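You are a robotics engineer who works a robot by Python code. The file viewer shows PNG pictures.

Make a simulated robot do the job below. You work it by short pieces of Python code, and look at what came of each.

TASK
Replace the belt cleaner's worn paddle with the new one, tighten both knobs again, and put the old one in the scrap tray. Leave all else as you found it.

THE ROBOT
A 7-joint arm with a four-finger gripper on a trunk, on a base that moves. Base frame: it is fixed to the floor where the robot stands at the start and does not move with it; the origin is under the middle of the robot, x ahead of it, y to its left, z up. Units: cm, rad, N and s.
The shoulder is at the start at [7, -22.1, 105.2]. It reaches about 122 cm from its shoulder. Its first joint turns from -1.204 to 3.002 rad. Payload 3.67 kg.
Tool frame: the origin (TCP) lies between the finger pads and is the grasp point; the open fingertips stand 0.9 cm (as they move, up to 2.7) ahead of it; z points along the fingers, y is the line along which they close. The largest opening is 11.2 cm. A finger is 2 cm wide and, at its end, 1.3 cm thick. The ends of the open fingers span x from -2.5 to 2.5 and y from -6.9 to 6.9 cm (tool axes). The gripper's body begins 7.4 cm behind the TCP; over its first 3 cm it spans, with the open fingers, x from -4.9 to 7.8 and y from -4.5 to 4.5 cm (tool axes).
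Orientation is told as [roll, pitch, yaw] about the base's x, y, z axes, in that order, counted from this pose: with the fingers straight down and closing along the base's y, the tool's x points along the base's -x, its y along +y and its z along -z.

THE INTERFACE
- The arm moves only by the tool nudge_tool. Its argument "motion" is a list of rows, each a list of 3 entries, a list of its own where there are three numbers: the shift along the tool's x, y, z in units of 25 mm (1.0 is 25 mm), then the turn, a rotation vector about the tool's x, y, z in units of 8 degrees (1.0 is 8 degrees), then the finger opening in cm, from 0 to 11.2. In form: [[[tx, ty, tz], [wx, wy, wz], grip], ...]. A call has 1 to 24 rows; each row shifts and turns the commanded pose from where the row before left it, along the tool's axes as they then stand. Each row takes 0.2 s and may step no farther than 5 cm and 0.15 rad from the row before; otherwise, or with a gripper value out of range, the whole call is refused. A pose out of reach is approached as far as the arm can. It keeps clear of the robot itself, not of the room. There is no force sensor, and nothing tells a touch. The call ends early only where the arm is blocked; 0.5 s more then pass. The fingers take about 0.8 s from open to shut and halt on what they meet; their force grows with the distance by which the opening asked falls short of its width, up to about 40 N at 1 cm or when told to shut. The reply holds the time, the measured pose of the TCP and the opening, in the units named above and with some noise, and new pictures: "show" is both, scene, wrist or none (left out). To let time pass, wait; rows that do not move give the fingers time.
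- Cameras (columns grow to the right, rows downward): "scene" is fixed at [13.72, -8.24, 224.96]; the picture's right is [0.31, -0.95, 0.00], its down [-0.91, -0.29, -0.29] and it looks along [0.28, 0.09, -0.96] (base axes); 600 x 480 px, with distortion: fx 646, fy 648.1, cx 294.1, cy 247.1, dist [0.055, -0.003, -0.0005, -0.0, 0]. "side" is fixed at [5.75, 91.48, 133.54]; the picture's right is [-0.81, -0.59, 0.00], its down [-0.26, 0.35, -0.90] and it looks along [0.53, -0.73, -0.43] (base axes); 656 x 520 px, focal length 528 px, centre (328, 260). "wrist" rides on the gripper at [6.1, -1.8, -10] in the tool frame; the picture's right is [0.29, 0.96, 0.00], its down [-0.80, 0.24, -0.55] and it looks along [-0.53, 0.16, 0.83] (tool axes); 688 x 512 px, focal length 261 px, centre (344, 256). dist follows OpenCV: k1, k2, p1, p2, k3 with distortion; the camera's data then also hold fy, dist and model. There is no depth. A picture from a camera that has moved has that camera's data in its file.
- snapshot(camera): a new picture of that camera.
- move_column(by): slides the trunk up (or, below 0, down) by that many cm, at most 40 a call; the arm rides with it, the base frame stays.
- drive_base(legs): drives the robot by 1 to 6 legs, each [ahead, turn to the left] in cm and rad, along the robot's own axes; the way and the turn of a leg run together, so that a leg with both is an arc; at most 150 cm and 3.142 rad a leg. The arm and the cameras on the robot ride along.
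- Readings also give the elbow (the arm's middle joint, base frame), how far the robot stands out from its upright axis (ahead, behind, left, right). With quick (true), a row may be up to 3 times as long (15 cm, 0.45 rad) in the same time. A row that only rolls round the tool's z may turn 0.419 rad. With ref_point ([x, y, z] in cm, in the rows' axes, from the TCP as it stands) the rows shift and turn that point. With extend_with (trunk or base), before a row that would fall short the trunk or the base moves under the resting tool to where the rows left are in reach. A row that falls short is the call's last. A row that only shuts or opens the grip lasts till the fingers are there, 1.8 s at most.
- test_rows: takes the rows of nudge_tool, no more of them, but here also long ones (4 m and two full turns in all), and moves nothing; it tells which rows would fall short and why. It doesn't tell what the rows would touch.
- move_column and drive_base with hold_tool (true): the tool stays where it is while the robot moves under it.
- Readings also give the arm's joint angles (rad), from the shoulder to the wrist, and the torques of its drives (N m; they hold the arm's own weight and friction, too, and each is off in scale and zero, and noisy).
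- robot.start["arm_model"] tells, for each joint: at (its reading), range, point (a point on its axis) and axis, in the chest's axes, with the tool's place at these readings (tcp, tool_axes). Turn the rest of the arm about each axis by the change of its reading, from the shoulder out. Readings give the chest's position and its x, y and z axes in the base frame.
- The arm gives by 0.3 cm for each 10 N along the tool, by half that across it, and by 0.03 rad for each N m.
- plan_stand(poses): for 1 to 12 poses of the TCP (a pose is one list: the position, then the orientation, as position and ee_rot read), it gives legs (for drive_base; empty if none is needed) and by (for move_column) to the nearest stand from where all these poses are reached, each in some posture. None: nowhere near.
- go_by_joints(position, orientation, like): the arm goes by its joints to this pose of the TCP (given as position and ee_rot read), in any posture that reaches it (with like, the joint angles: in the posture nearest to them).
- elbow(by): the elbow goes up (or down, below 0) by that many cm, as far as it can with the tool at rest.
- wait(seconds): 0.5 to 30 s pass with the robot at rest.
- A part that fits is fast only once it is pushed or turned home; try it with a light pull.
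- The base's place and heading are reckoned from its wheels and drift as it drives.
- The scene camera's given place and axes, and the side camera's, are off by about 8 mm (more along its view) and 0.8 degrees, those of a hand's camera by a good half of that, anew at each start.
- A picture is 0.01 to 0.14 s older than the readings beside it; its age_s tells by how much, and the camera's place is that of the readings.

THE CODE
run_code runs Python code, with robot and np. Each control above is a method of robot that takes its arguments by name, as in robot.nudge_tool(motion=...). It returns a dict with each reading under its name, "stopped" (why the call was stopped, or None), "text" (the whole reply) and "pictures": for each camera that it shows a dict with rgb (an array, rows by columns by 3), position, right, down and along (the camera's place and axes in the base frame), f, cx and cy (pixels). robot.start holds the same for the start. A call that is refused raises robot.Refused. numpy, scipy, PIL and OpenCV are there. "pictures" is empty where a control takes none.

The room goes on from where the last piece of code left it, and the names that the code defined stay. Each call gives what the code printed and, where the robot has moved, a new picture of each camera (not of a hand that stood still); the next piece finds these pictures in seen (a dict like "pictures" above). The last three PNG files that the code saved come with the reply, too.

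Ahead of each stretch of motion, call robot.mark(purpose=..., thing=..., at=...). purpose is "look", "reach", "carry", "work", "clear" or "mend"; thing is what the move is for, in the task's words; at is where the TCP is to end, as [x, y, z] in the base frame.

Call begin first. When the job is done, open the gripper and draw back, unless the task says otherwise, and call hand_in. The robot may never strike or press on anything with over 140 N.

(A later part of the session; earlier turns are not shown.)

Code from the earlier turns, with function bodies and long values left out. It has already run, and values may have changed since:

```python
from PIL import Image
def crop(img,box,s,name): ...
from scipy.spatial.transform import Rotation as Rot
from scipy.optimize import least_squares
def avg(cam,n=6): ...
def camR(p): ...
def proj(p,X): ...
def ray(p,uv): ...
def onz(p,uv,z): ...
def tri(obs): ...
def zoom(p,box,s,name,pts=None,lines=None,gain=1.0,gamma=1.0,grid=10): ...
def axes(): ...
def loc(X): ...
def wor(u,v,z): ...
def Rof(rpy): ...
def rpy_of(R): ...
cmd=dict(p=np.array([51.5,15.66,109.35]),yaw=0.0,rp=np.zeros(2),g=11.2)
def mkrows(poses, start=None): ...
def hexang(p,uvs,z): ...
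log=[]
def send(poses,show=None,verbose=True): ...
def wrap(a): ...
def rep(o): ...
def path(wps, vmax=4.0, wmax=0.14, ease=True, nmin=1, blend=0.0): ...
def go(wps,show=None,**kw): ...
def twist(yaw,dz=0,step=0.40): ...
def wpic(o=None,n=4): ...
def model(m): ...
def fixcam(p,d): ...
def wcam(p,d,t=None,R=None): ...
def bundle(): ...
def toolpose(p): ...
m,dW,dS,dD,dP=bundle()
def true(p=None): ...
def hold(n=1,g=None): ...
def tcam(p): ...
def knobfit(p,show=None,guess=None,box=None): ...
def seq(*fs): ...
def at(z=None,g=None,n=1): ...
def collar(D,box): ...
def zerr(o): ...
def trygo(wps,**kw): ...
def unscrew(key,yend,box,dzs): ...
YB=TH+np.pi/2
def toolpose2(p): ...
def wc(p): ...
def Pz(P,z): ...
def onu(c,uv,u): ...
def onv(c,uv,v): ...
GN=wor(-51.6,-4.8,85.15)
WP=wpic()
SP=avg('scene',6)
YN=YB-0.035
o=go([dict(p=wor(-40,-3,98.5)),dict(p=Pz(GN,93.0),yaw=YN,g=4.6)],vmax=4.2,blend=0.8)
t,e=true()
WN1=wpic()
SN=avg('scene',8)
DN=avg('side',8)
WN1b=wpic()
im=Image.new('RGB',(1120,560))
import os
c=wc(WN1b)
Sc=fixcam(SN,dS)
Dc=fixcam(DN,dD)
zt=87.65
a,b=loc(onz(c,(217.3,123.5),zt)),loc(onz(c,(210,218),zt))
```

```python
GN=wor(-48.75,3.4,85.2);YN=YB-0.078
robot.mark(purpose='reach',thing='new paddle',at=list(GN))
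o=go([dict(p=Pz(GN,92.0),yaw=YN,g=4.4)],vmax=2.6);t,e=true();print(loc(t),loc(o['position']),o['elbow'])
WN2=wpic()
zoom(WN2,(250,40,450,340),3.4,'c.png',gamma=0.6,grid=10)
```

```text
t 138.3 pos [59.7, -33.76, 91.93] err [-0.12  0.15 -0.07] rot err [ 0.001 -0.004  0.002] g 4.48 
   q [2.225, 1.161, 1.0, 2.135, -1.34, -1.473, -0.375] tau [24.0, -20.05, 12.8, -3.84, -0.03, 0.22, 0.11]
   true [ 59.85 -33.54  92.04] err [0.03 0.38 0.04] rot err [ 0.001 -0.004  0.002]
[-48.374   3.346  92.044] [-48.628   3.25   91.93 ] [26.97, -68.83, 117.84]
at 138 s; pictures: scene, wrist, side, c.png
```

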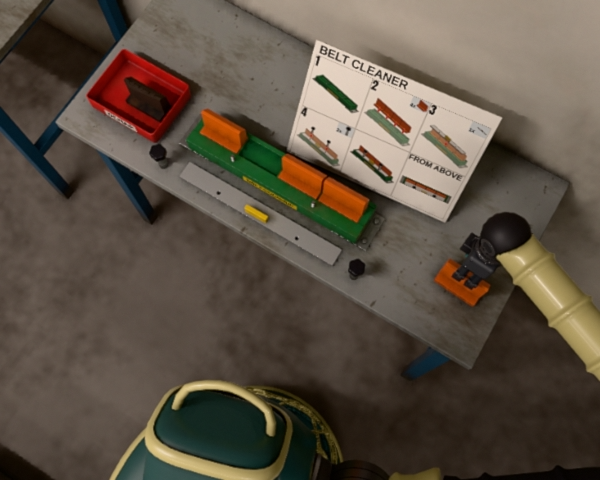

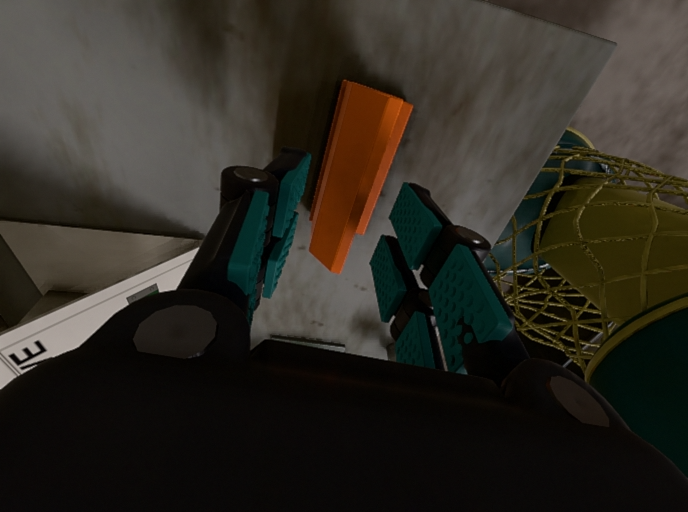

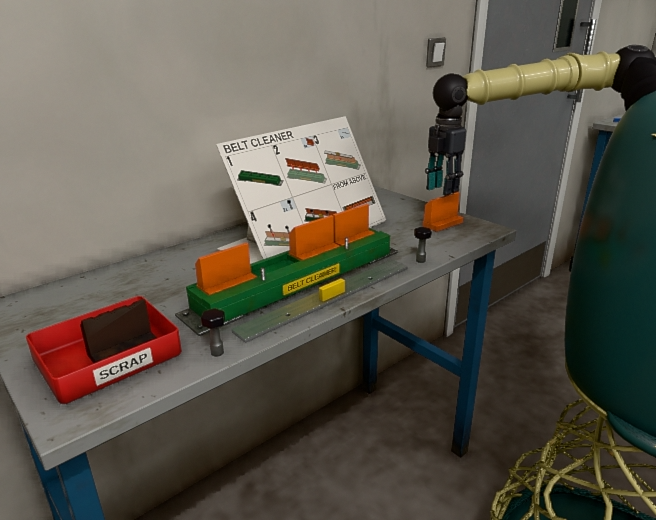

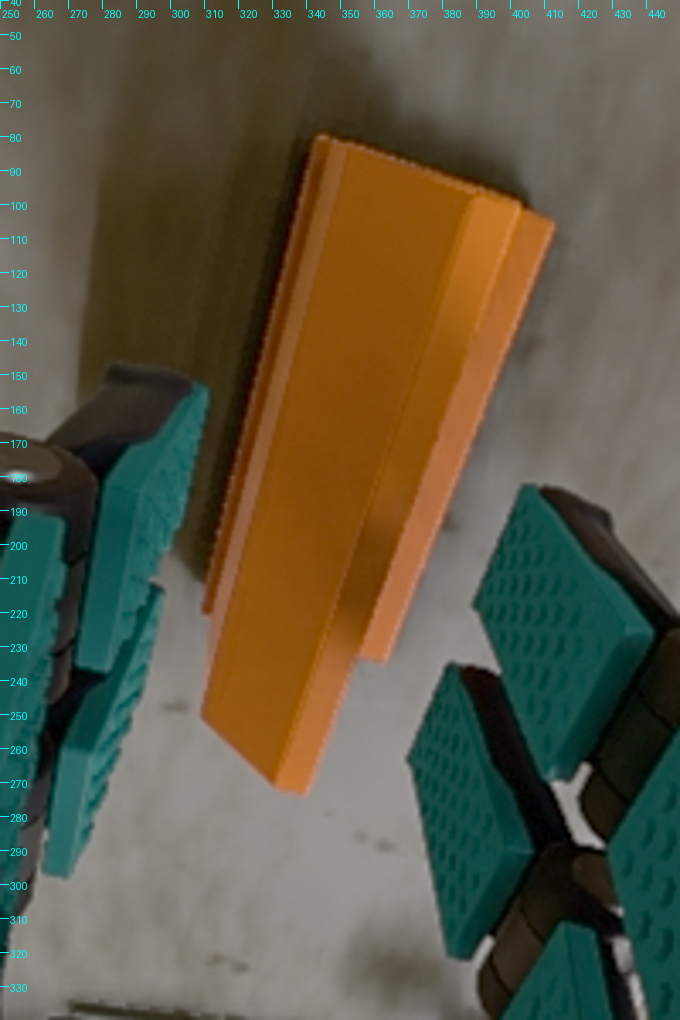

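```python
def padpts(L=10.45,wf=-3.37,wb=1.6,hf=1.6,H=7.6,wt=-0.56,hb=5.7,T=1.2):
    d={}
    for nm,s in(('R',-L/2),('L',L/2)):
        d.update({'fb'+nm:(s,wb,hf),'ff'+nm:(s,wf,hf),'tf'+nm:(s,-T,H),'tb'+nm:(s,wt,H),'bv'+nm:(s,T,hb),'rf'+nm:(s,-T,hf),'rb'+nm:(s,T,hf),'bf'+nm:(s,wf,0),'bb'+nm:(s,wb,0)})
    return {k:np.array(v,float) for k,v in d.items()}
def pad2tool(x,X):
    # paddle (s,w,h) -> tool: s along -x, w along -y, h along -z ; x = offset(3)+rotvec(3)
    X=np.atleast_2d(X)*[-1,-1,-1]; return Rot.from_rotvec(x[3:6]).apply(X)+x[:3]
def fitpad(W,ob,z0,dims=False,tiltsd=0.004):
    cam=tcam(W)
    def res(x):
        P_=padpts(*x[6:]);e=proj(cam,pad2tool(x,[P_[k] for k in ob]))-list(ob.values())
        return np.r_[e.ravel()/0.6,x[3:5]/tiltsd,(x[2]-z0)/0.15,(x[6:]-PD)/(0.1 if dims else 0.005)]
    s=least_squares(res,np.r_[0,0,z0,0,0,0,PD]);print('fit',s.x[:6].round(3),s.x[6:].round(2),'res',(s.fun[:2*len(ob)]*0.6).round(1));return s.x
PD=np.array([10.45,-3.37,1.6,1.6,7.6,-0.56,5.7])
x=fitpad(WN2,dict(fbR=(343,79),ffR=(413,104.5),ffL=(363.5,234.3),fbL=(309,220),tfR=(403.5,99.7),tbR=(389.5,96.3),tfL=(339.7,273.5),tbL=(331,272),bvL=(309,250.3),bvR=(352,83)),91.98-80.1,True)
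```

```text
fit [ 0.423 -0.01  11.903  0.001  0.006 -0.001] [10.42 -3.26  1.67  1.38  7.72 -0.55  5.79] res [-0.   0.7  0.2  0.1 -0.1  0.6 -0.2  0.7 -0.4  0.6  0.3 -0.7  0.8  0.1  0.1 -0.5 -0.5 -0.5 -0.1 -0.6]
at 138 s; pictures: none, as the robot has not moved
```

```python
PD=x[6:].copy()
GN=wor(-49.08,3.38,85.1)
o=go([dict(p=Pz(GN,89.5),v=2),dict(p=GN,g=3.8)],vmax=1.6);t,e=true();print(loc(t),loc(o['position']))
WN3=wpic()
o=send(at(g=0));t,e=true();print(loc(t),loc(o['position']))
WN4=wpic()
zoom(WN3,(250,40,480,350),3.2,'a.png',gamma=0.6,grid=10)
zoom(WN4,(250,40,480,350),3.2,'b.png',gamma=0.6,grid=10)
```

```text
t 140.1 pos [59.64, -34.16, 84.86] err [-0.08  0.07 -0.24] rot err [ 0.001 -0.004  0.004] g 3.87 
   q [2.145, 1.173, 0.942, 2.154, -1.44, -1.377, -0.367] tau [24.24, -19.31, 12.53, -2.5, -0.15, 0.08, 0.04]
   true [ 59.6  -33.98  84.89] err [-0.13  0.25 -0.21] rot err [ 0.001 -0.003  0.002]
[-48.87    3.199  84.888] [-49.031   3.282  84.86 ]
t 140.9 pos [59.56, -34.24, 84.97] err [-0.16 -0.01 -0.13] rot err [ 0.001 -0.004  0.004] g 2.53 
   q [2.145, 1.175, 0.942, 2.154, -1.44, -1.377, -0.368] tau [23.55, -20.2, 11.85, -1.15, 0.1, -0.02, 0.15]
   true [ 59.78 -34.15  84.94] err [ 0.05  0.08 -0.16] rot err [ 0.002 -0.004  0.004]
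[-48.992   3.416  84.936] [-49.127   3.222  84.97 ]
at 141 s; pictures: scene, wrist, side, a.png, b.png
```

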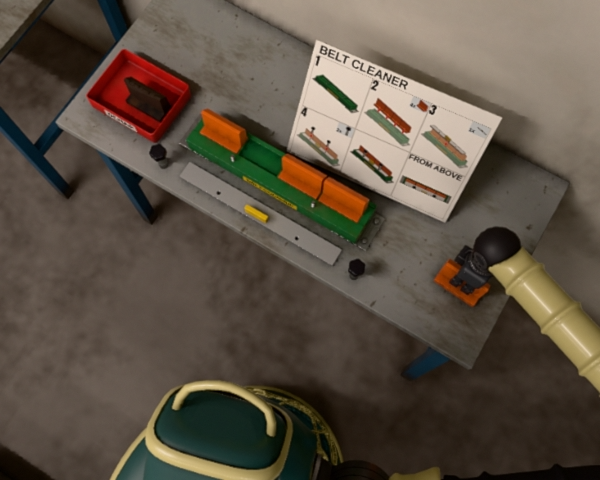

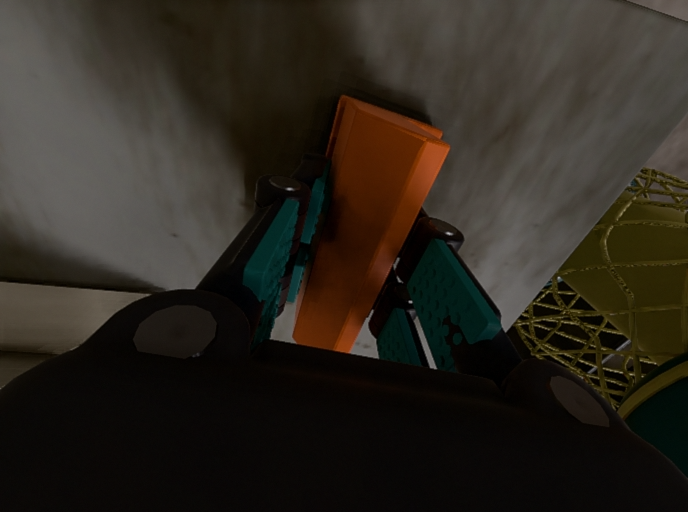

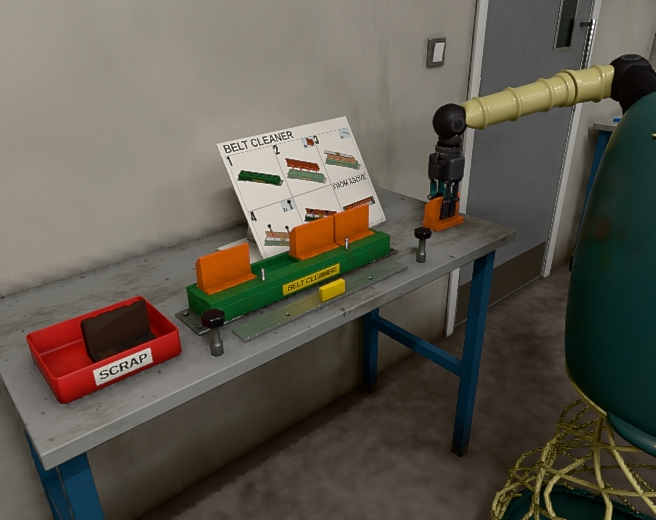

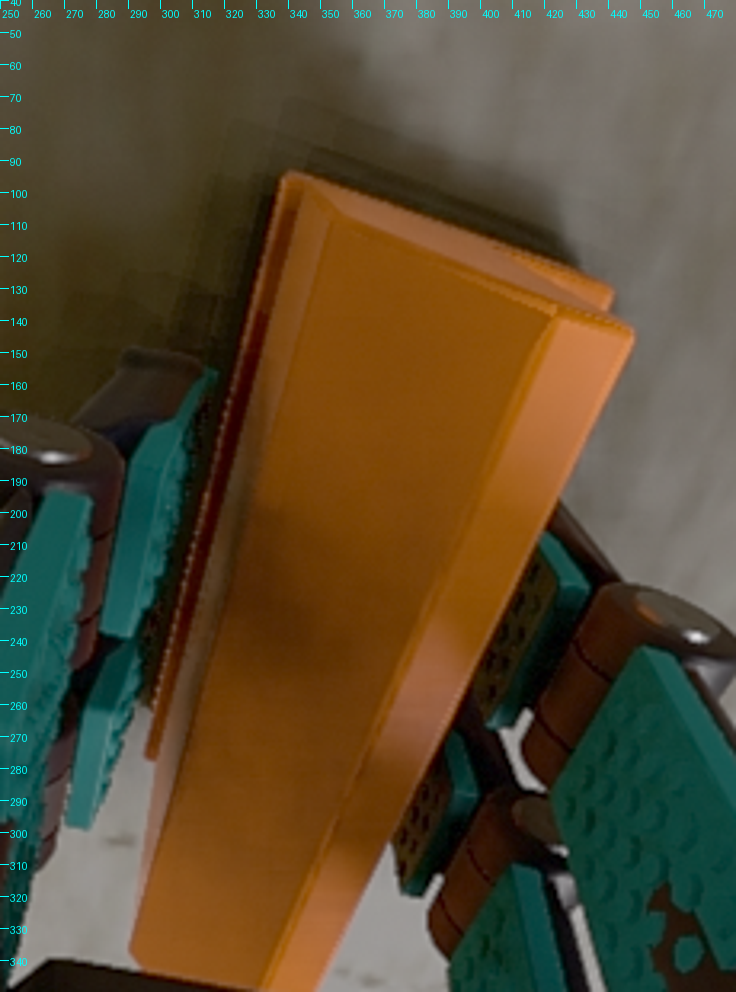

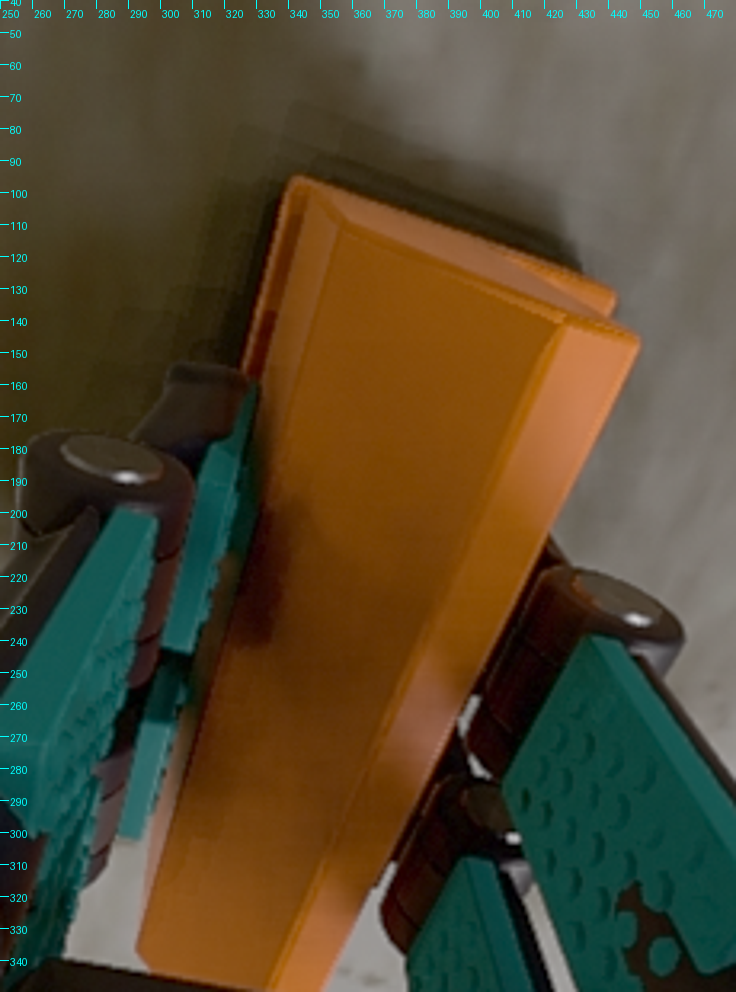

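```python
x=fitpad(WN4,dict(fbR=(341,96),ffR=(442.5,133),tfR=(450,145.5),tbR=(426.5,139.5),bvL=(292.3,337),bvR=(355,110.5)),4.85)
GI=wor(5.47,5.17,89.0)
robot.mark(purpose='carry',thing='new paddle',at=list(GI))
o=go([dict(p=Pz(GN,88.5),v=2),dict(p=wor(-44,3.6,96)),dict(p=wor(-33,4.2,99.6)),dict(p=wor(1,5.17,99.6),yaw=YB),dict(p=Pz(GI,97.8),v=2)],vmax=4.0,blend=0.7);t,e=true();print(loc(t),loc(o['position']),o['elbow'])
WI1=wpic();DI1=avg('side',6);SI1=avg('scene',6)
zoom(WI1,(250,20,480,350),3.2,'a.png',gamma=0.6,grid=10)
zoom(DI1,(220,160,350,300),7,'b.png',gamma=0.6,grid=10)
```

```text
fit [-0.299  0.084  4.822  0.    -0.001 -0.003] [10.42 -3.26  1.66  1.38  7.72 -0.55  5.8 ] res [-0.6  1.6  0.4 -0.6  0.5  1.3 -0.1 -0.6 -0.  -0.7 -0.3 -1.1]
t 145.2 pos [73.82, 18.48, 97.66] err [-0.01 -0.01 -0.14] rot err [-0.003  0.002 -0.   ] g 2.53 
   q [2.035, 0.113, 1.236, 1.454, -1.075, -1.379, -0.129] tau [42.15, 7.69, 11.99, -11.66, -0.04, 0.21, 0.09]
   true [74.   18.79 97.74] err [ 0.16  0.29 -0.06] rot err [-0.002  0.002  0.001]
[ 5.792  5.263 97.736] [ 5.453  5.16  97.66 ] [54.18, -24.73, 127.48]
at 145 s; pictures: scene, wrist, side, a.png, b.png
```

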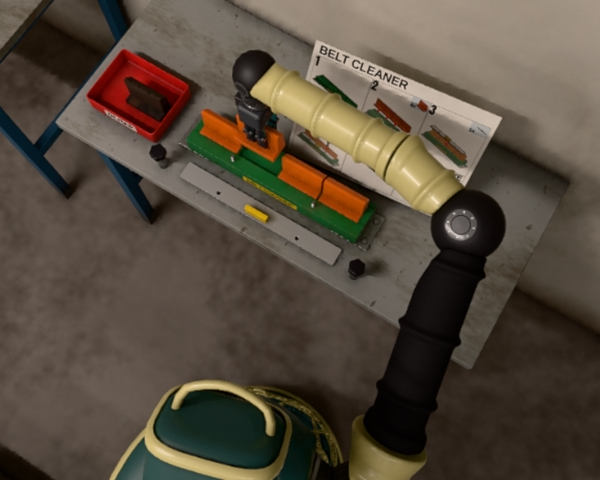

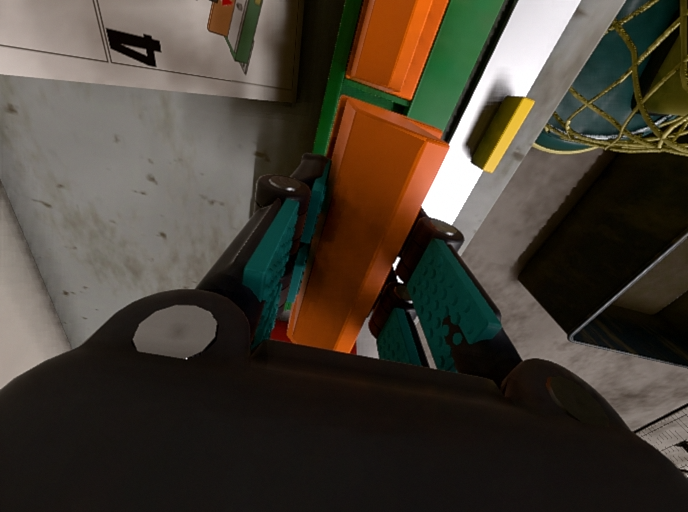

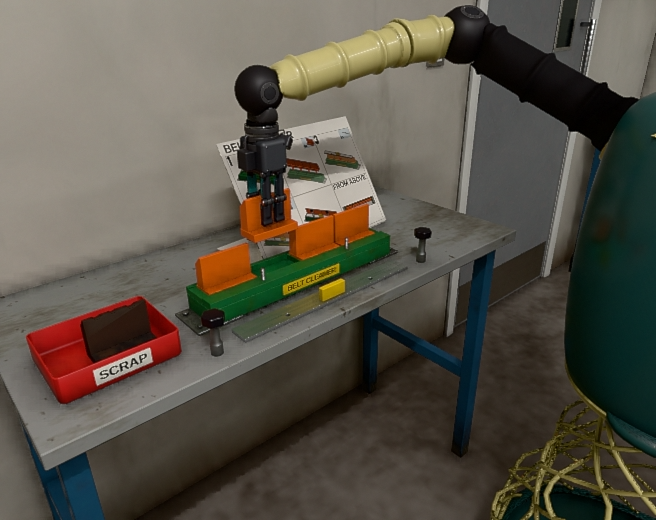

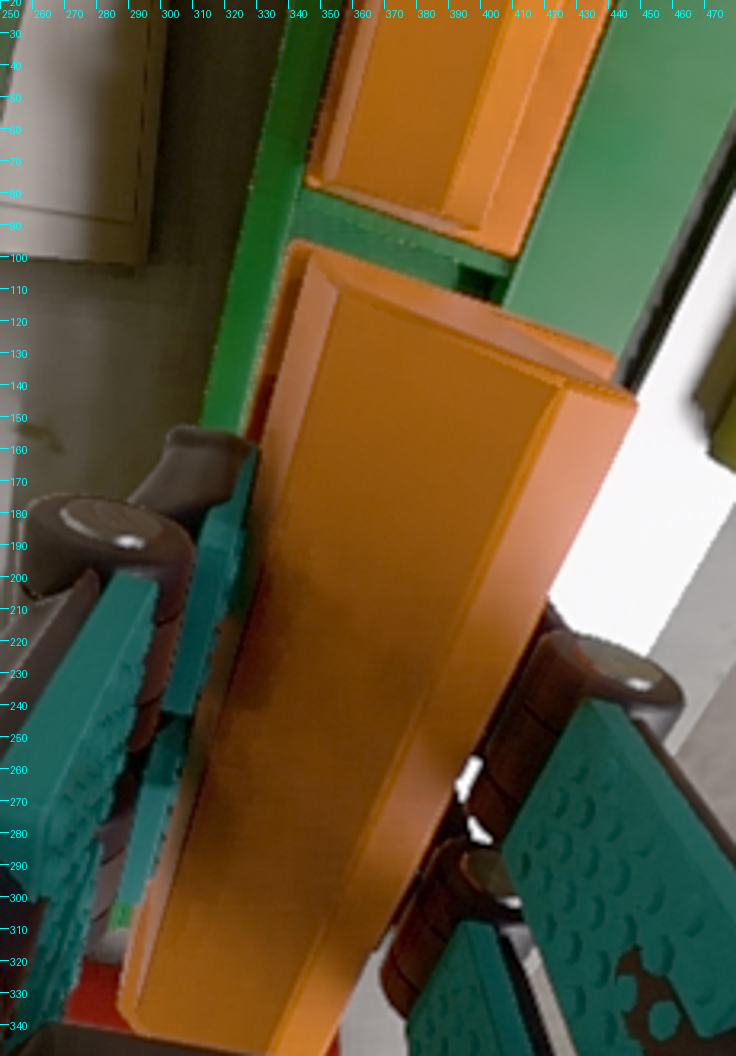

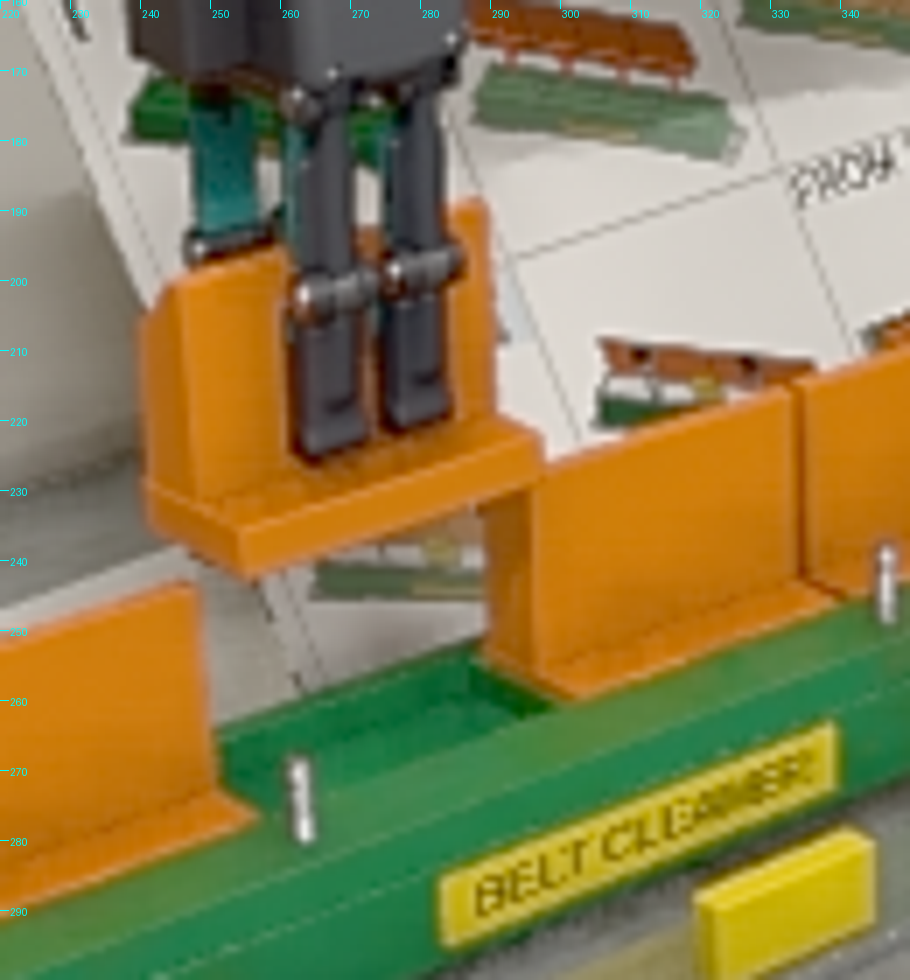

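```python
xh=fitpad(WI1,dict(fbR=(340.5,96),ffR=(442.3,132.7),tfR=(449.5,146),tbR=(426,140),bvL=(291.5,338),bvR=(355,111)),4.85)
x3=fitpad(WI1,dict(fbL=(345,77.5),ffL=(411.5,100),tfL=(399.5,91.3),tbL=(387,87),bvL=(352.5,77)),13.35)
print('move needed in tool',x3[:3]+Rot.from_rotvec(x3[3:6]).apply([-10.955,0,0])-xh[:3], 'yaw',x3[5]-xh[5])
c=wc(WI1)
print([loc(onz(c,uv,85.7)) for uv in [(345,77.5),(411.5,100)]])
Dc=fixcam(DI1,dD);print(onv(Dc,(254.5,235.7),1.88),onv(Dc,(297.3,222),1.88),onv(Dc,(257,277),1.88),onv(Dc,(302.5,259.5),1.88))
```

```text
fit [-0.307  0.063  4.784  0.001 -0.001 -0.003] [10.42 -3.26  1.67  1.37  7.72 -0.55  5.8 ] res [-0.6  1.6  0.4 -0.1  0.7  1.4  0.  -0.6  0.2 -1.  -0.9 -1.4]
fit [11.051 -0.039 13.381 -0.007 -0.005 -0.015] [10.42 -3.26  1.66  1.38  7.72 -0.55  5.79] res [-0.6 -0.8 -0.7 -0.8  0.3  0.4  0.5  0.5  0.1  0.2]
move needed in tool [0.404 0.066 8.542] yaw -0.0126290888073841
[array([-0.195,  6.822, 85.7  ]), array([-0.271,  1.875, 85.7  ])]
[11.032  1.88  94.132] [ 0.761  1.88  94.18 ] [11.17   1.88  85.369] [-0.242  1.88  85.51 ]
at 145 s; pictures: none, as the robot has not moved
```

```python
GI=wor(5.07,5.12,89.1)
o=go([dict(p=Pz(GI,97.2),v=0.7),dict(p=Pz(GI,91.3))],vmax=1.2);t,e=true();print(loc(t),loc(o['position']))
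WI2=wpic();DI2=avg('side',6);SI2=avg('scene',6)
zoom(WI2,(250,0,480,330),3.2,'a.png',gamma=0.6,grid=10)
zoom(DI2,(230,200,330,290),10,'b.png',gamma=0.6,grid=10)
zoom(WI2,(320,50,470,170),7,'c.png',gamma=0.6,grid=10)
```

```text
t 147.1 pos [73.87, 18.27, 91.13] err [ 0.18  0.15 -0.17] rot err [-0.002  0.004 -0.   ] g 2.53 
   q [1.983, 0.113, 1.183, 1.492, -1.122, -1.299, -0.106] tau [42.84, 7.19, 12.48, -9.74, 0.07, 0.31, 0.08]
   true [74.   18.32 91.08] err [ 0.3   0.2  -0.22] rot err [-0.003  0.003 -0.001]
[ 5.338  5.37  91.085] [ 5.26   5.256 91.13 ]
at 147 s; pictures: scene, wrist, side, a.png, b.png, c.png
```

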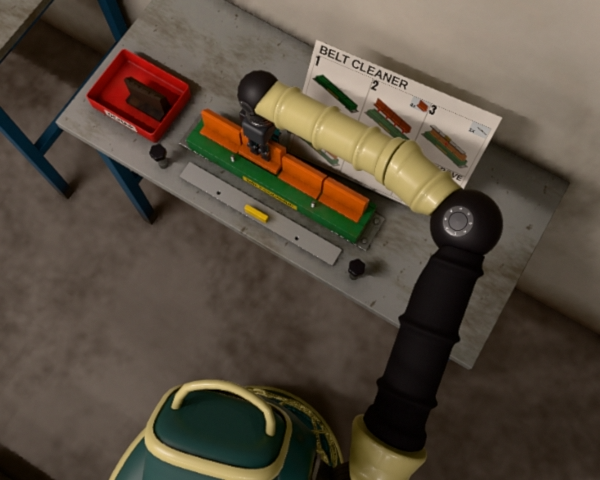

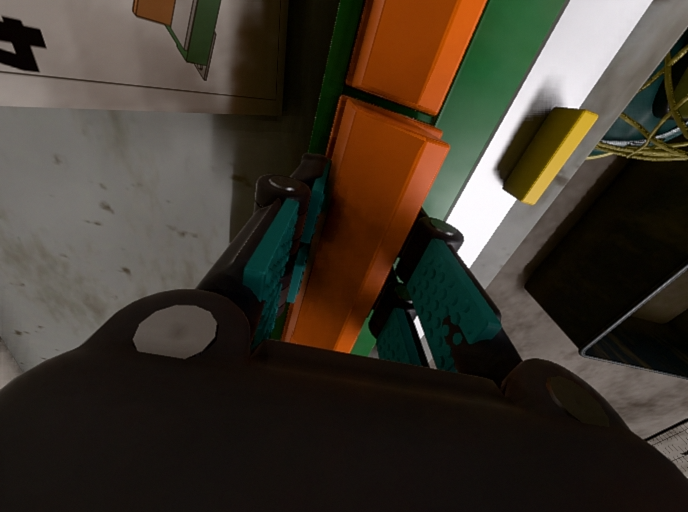

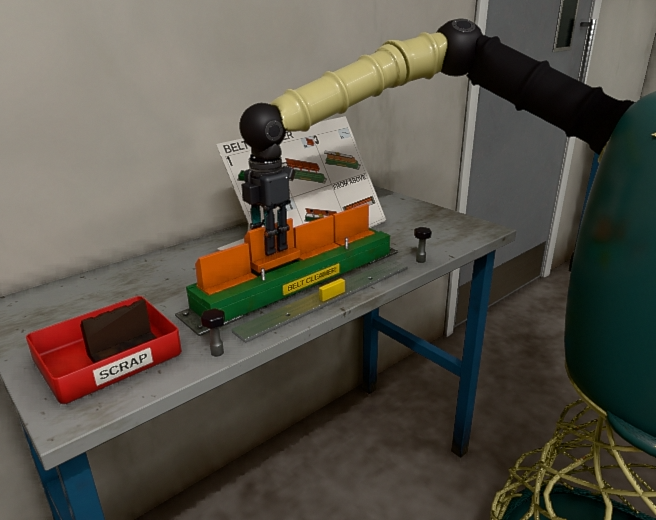

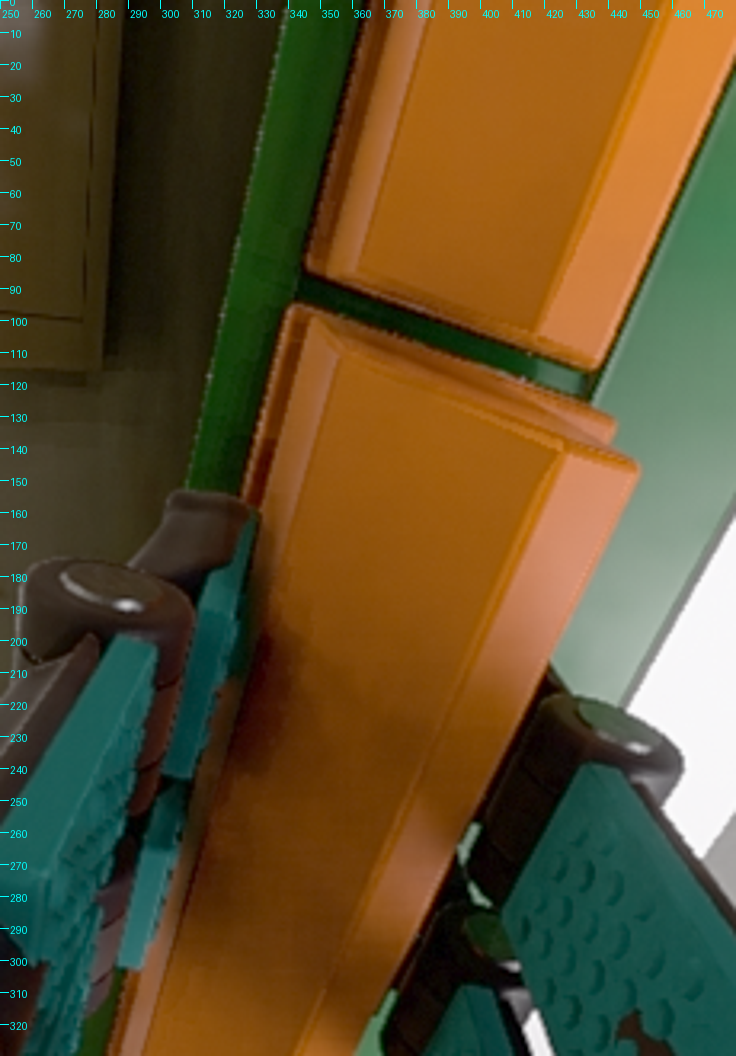

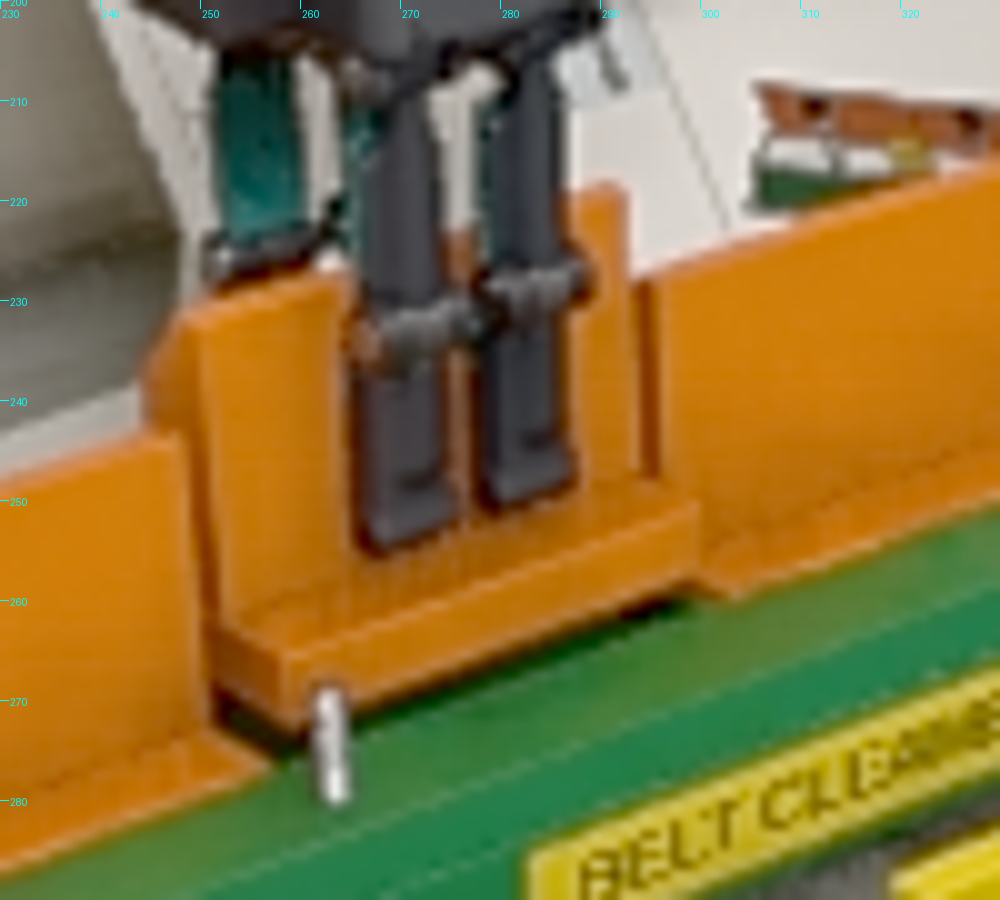

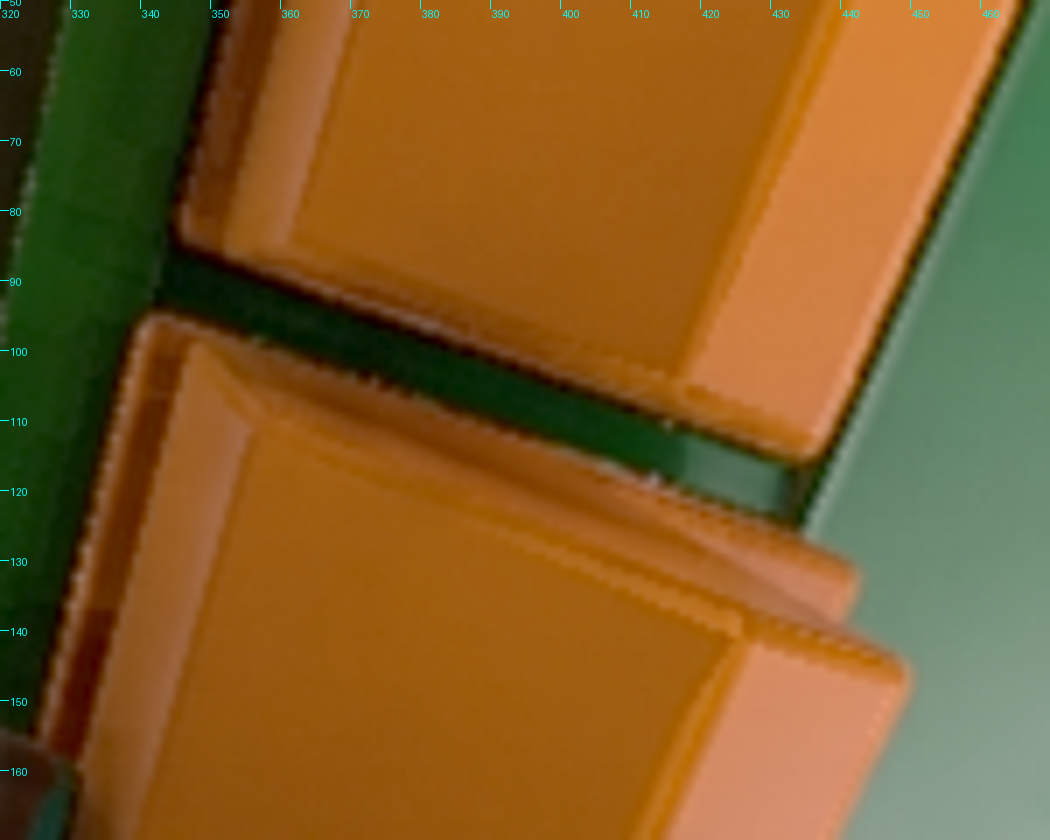

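```python
xh=fitpad(WI2,dict(fbR=(340,95),ffR=(443,132),tfR=(450.3,145.5),tbR=(426.5,140),bvL=(291.5,338),bvR=(355.7,111)),4.82,tiltsd=0.002)
x3=fitpad(WI2,dict(fbL=(345,85),ffL=(436,116.3),tbL=(416.5,104.5),bvL=(360.5,84)),6.8,tiltsd=0.002)
eR=pad2tool(xh,[-5.21,0,0])[0];e3=pad2tool(x3,[5.21,0,0])[0];print('ends',eR,e3,'need',e3+[-0.53,0,0]-eR)
ct=tcam(WI2)
def ontz(uv,z): return onz(ct,uv,z)
for nm,a,b,z in [('p3 bevel',(360.5,84),(384.5,2),6.8-5.8),('p3 top back',(417.5,103),(458.5,2),6.8-7.72),('p3 footback',(345,83),(365,2),6.8-1.38),('new bevel',(355.7,111),(294,329),4.82-5.8),('new top back',(426.5,141),(341,329),4.82-7.72)]:
    A,B=ontz(a,z),ontz(b,z);print(nm,A,B,(B[1]-A[1])/(B[0]-A[0]))
Dc=fixcam(DI2,dD);print(onv(Dc,(258.3,265.5),1.88),onv(Dc,(300,250.3),1.88))
```

```text
fit [-0.281  0.066  4.758  0.001  0.001 -0.003] [10.42 -3.26  1.67  1.37  7.72 -0.55  5.8 ] res [ 0.   2.1  0.2  0.2  0.7  1.6  0.2 -0.9  0.4 -0.9 -1.3 -1.8]
fit [10.702  0.193  7.074 -0.002 -0.005  0.009] [10.42 -3.26  1.66  1.38  7.72 -0.54  5.79] res [ 0.6 -2.9 -0.4 -1.1  0.9  1.2 -1.2  1.5]
ends [4.929 0.048 4.755] [5.492 0.145 7.049] need [0.033 0.097 2.294]
p3 bevel [ 5.582 -1.055  1.   ] [ 7.739 -1.015  1.   ] 0.018498890717912806
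p3 top back [ 5.586  0.583 -0.92 ] [ 7.845  0.624 -0.92 ] 0.017927478291048942
p3 footback [ 5.472 -1.54   5.42 ] [ 8.456 -1.544  5.42 ] -0.0013107115688159958
new bevel [ 4.883 -1.091 -0.98 ] [-4.945 -1.115 -0.98 ] 0.0024604672386332586
new top back [ 4.879  0.638 -2.9  ] [-2.172  0.504 -2.9  ] 0.01902325107322961
[10.676  1.88  87.723] [ 0.33  1.88 87.8 ]
at 147 s; pictures: none, as the robot has not moved
```

```python
GI=wor(4.98,5.1,89.0)
robot.mark(purpose='work',thing='new paddle',at=list(GI))
o=go([dict(p=Pz(GI,91.1),v=0.3),dict(p=Pz(GI,90.1))],vmax=0.4);ze=zerr(o);print(ze)
if ze<0.12:
    o=go([dict(p=Pz(GI,88.9))],vmax=0.45);ze=zerr(o);print(ze)
WI3=wpic();DI3=avg('side',6)
zoom(DI3,(230,200,330,290),10,'b.png',gamma=0.6,grid=10)
zoom(WI3,(320,50,470,170),7,'c.png',gamma=0.6,grid=10)
```

```text
t 148.3 pos [73.52, 18.04, 90.09] err [-0.13  0.01 -0.01] rot err [-0.001  0.001 -0.   ] g 2.53 
   q [1.967, 0.117, 1.185, 1.501, -1.14, -1.292, -0.096] tau [41.0, 6.51, 11.24, -8.86, -0.09, 0.15, 0.12]
   true [73.77 18.27 90.01] err [ 0.12  0.23 -0.09] rot err [-0.003  0.005 -0.002]
-0.051676783121294534
t 149.6 pos [73.74, 18.25, 89.85] err [0.09 0.22 0.95] rot err [-0.001  0.024 -0.002] g 2.53 
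   q [1.967, 0.101, 1.176, 1.484, -1.131, -1.307, -0.103] tau [29.37, 6.23, 4.18, -1.65, 0.19, -0.68, 0.04]
   true [73.81 18.29 89.94] err [0.15 0.26 1.04] rot err [-0.     0.024 -0.004]
0.9940743669682632
at 150 s; pictures: scene, wrist, side, b.png, c.png
```

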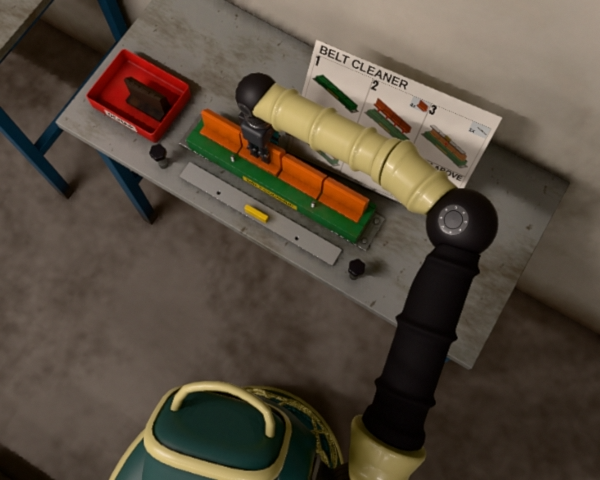

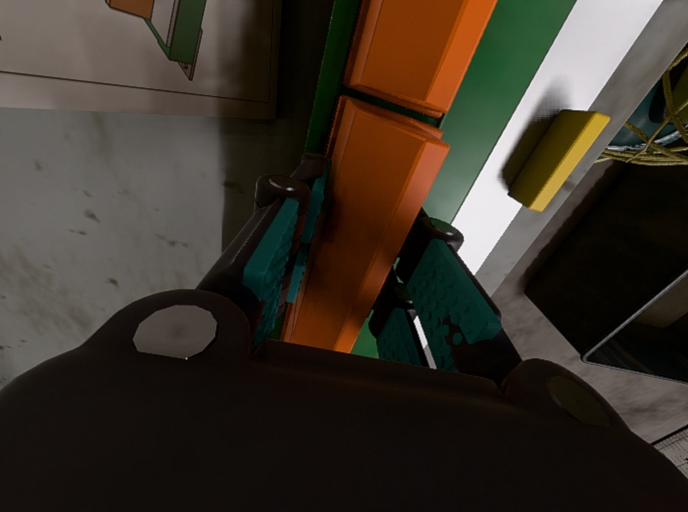

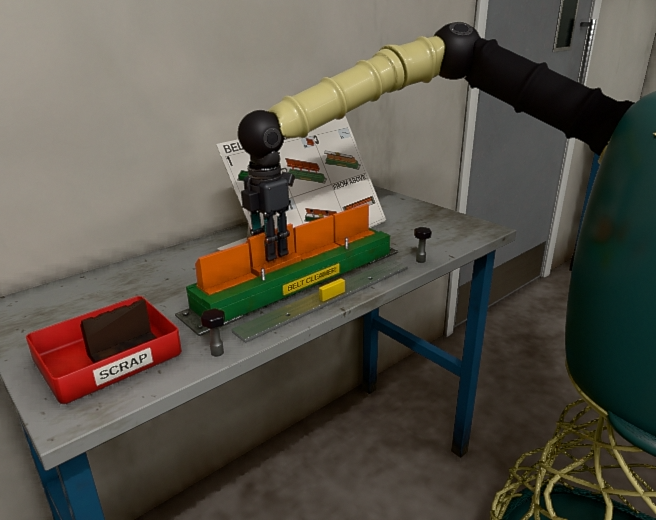

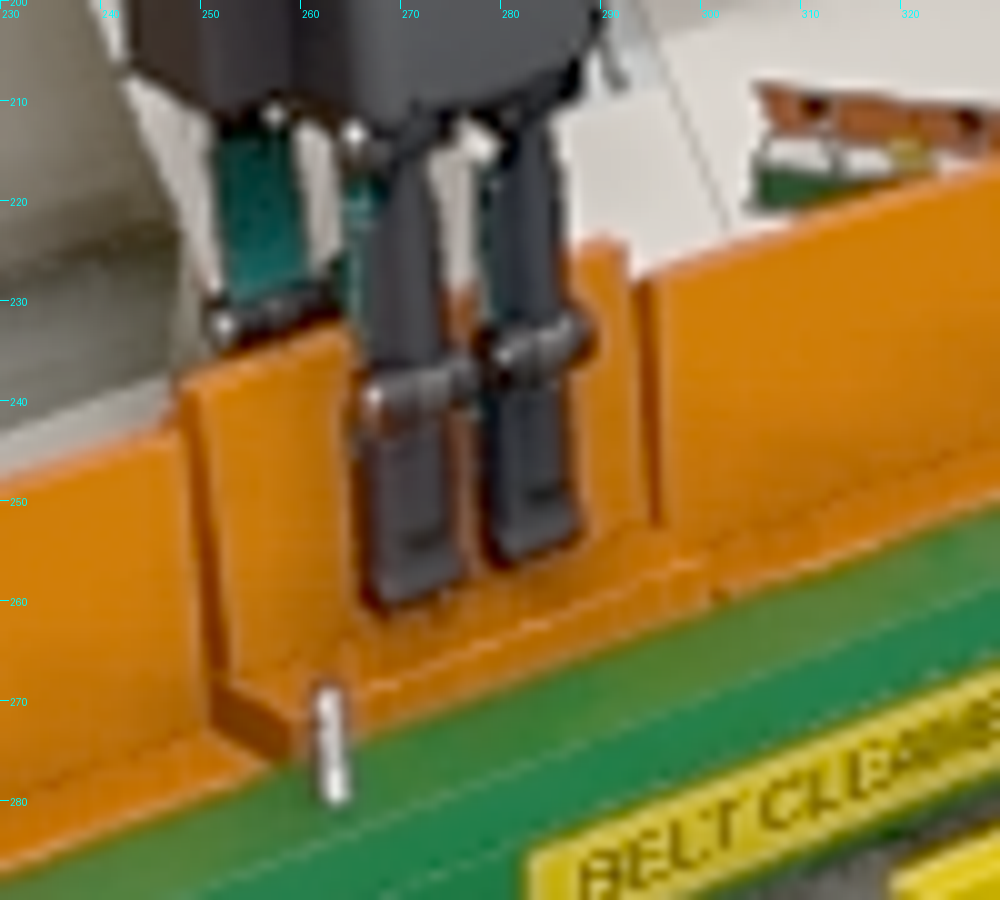

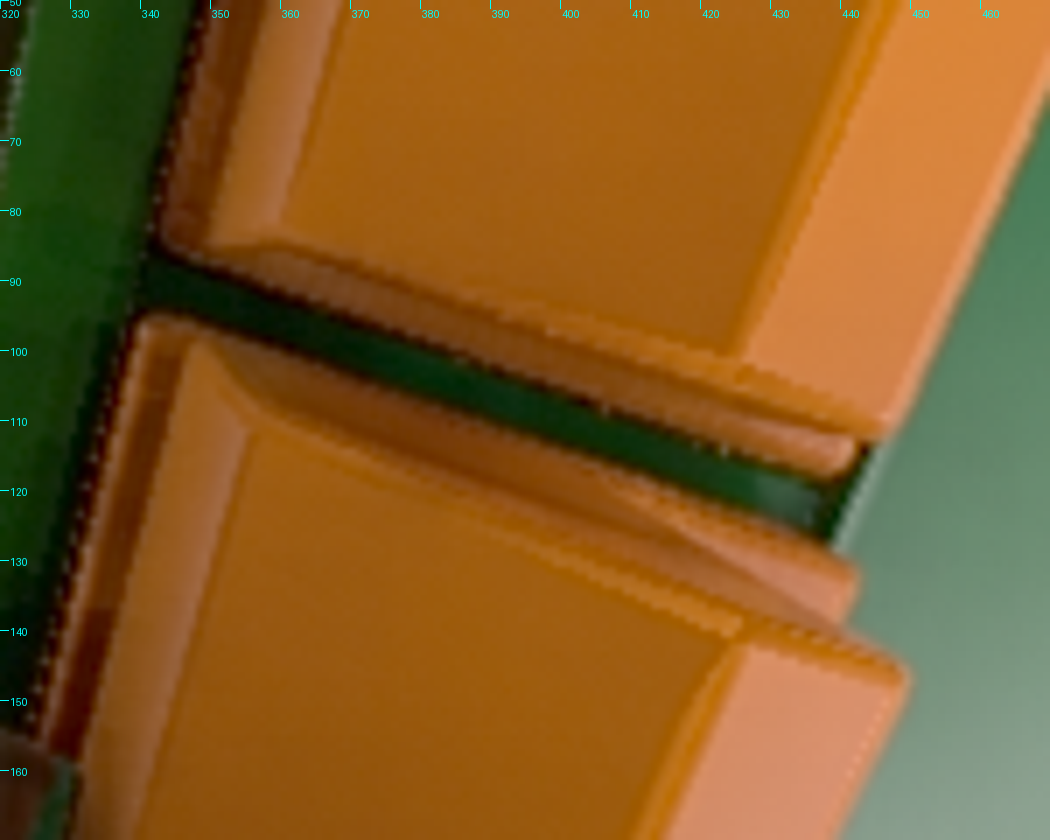

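```python
robot.mark(purpose='mend',thing='new paddle',at=list(wor(5.13,5.1,89.0)))
GI=wor(5.13,5.1,89.0)
o=go([dict(p=Pz(cmd['p'],89.8),v=0.6),dict(p=Pz(GI,89.8),v=0.15),dict(p=Pz(GI,89.45),v=0.25)],ease=False);ze=zerr(o);print(ze)
WI4=wpic();DI4=avg('side',6)
zoom(DI4,(230,200,330,290),10,'b.png',gamma=0.6,grid=10)
zoom(WI4,(320,50,470,170),7,'c.png',gamma=0.6,grid=10)
```

```text
t 150.8 pos [73.69, 18.19, 89.26] err [ 0.    0.01 -0.19] rot err [ 0.002 -0.003 -0.001] g 2.53 
   q [1.965, 0.113, 1.173, 1.503, -1.136, -1.274, -0.096] tau [42.75, 8.62, 11.76, -8.59, -0.18, -0.55, 0.14]
   true [73.79 18.28 89.19] err [ 0.1   0.1  -0.26] rot err [ 0.002 -0.001 -0.002]
-0.2250373223839972
at 151 s; pictures: scene, wrist, side, b.png, c.png
```

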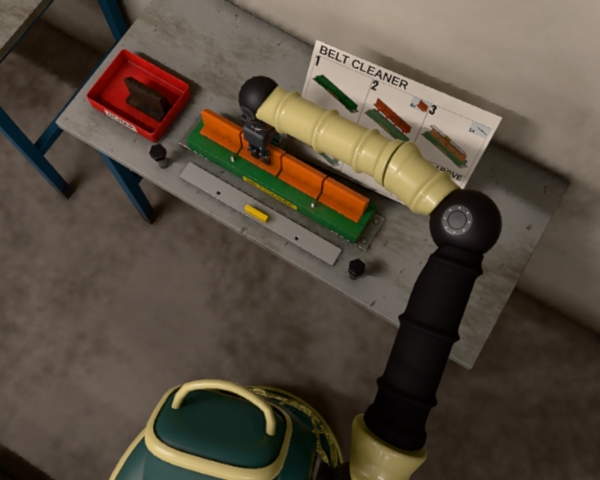

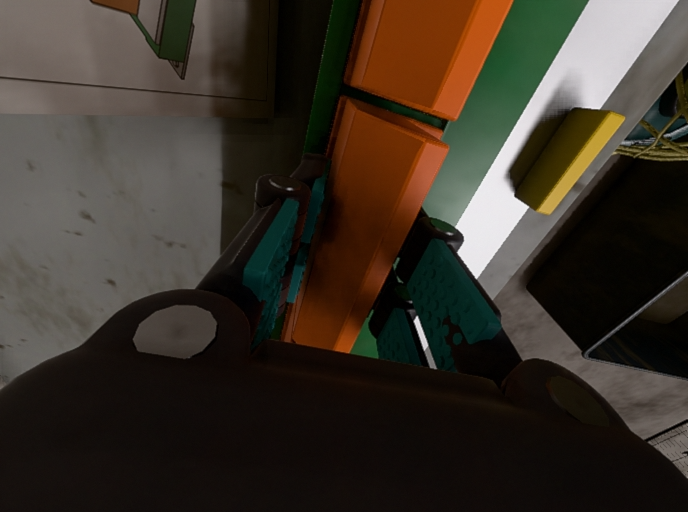

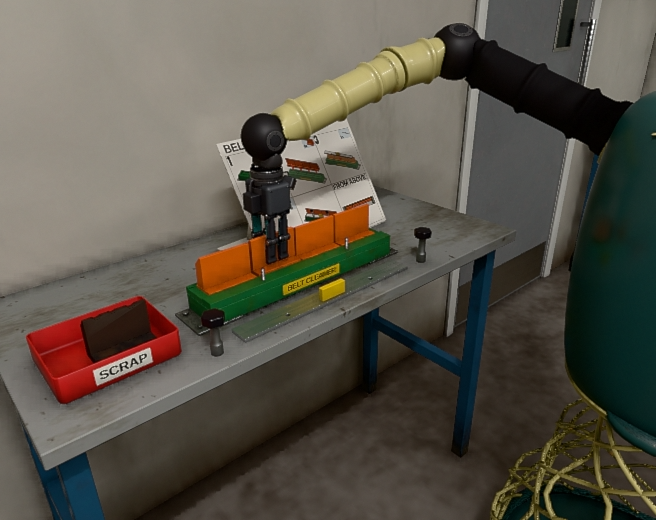

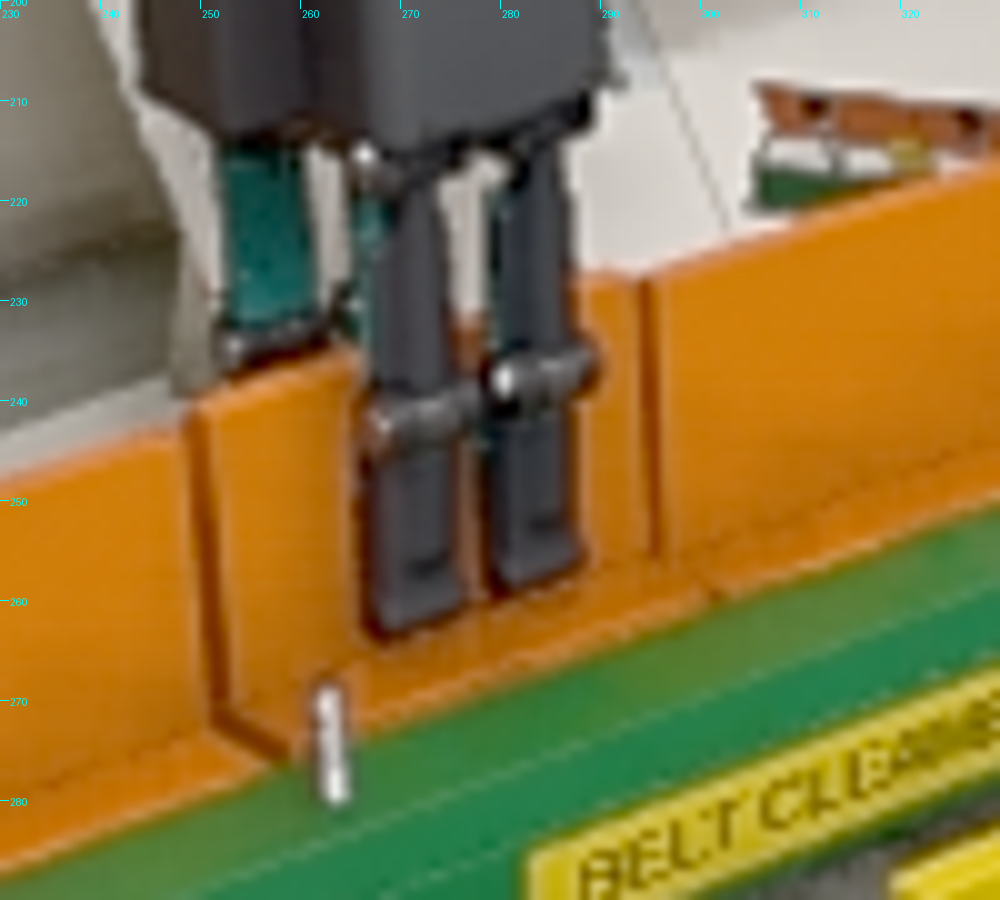

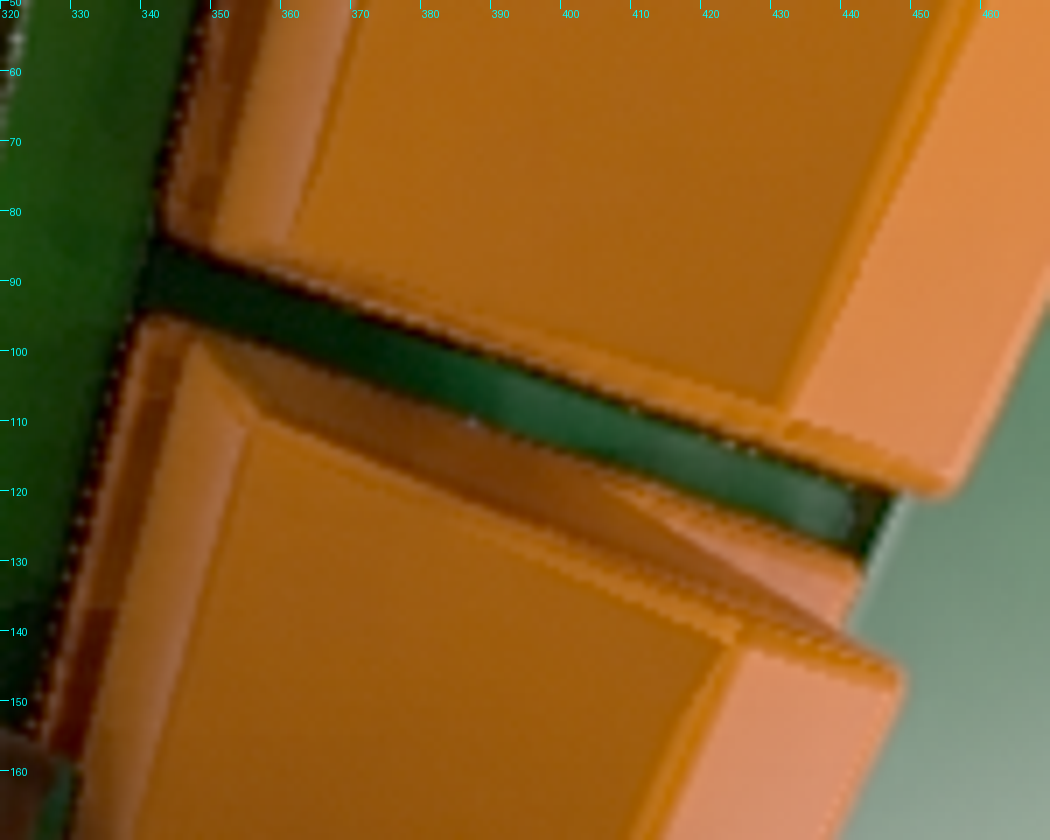

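```python
robot.mark(purpose='work',thing='new paddle',at=list(Pz(GI,88.9)))
o=go([dict(p=Pz(GI,88.6))],vmax=0.35);ze=zerr(o);print(ze)
WI5=wpic();DI5=avg('side',6)
zoom(DI5,(230,200,330,290),10,'b.png',gamma=0.6,grid=10)
zoom(WI5,(320,50,470,170),7,'c.png',gamma=0.6,grid=10)
```

```text
t 151.7 pos [73.78, 18.21, 89.06] err [0.09 0.03 0.46] rot err [-0.001 -0.007 -0.002] g 2.53 
   q [1.958, 0.119, 1.178, 1.504, -1.145, -1.271, -0.094] tau [37.82, 7.66, 9.18, -8.12, -0.35, -0.13, 0.06]
   true [73.85 18.33 88.89] err [0.17 0.15 0.29] rot err [-0.002 -0.008 -0.001]
0.3733733144262743
at 152 s; pictures: scene, wrist, side, b.png, c.png
```

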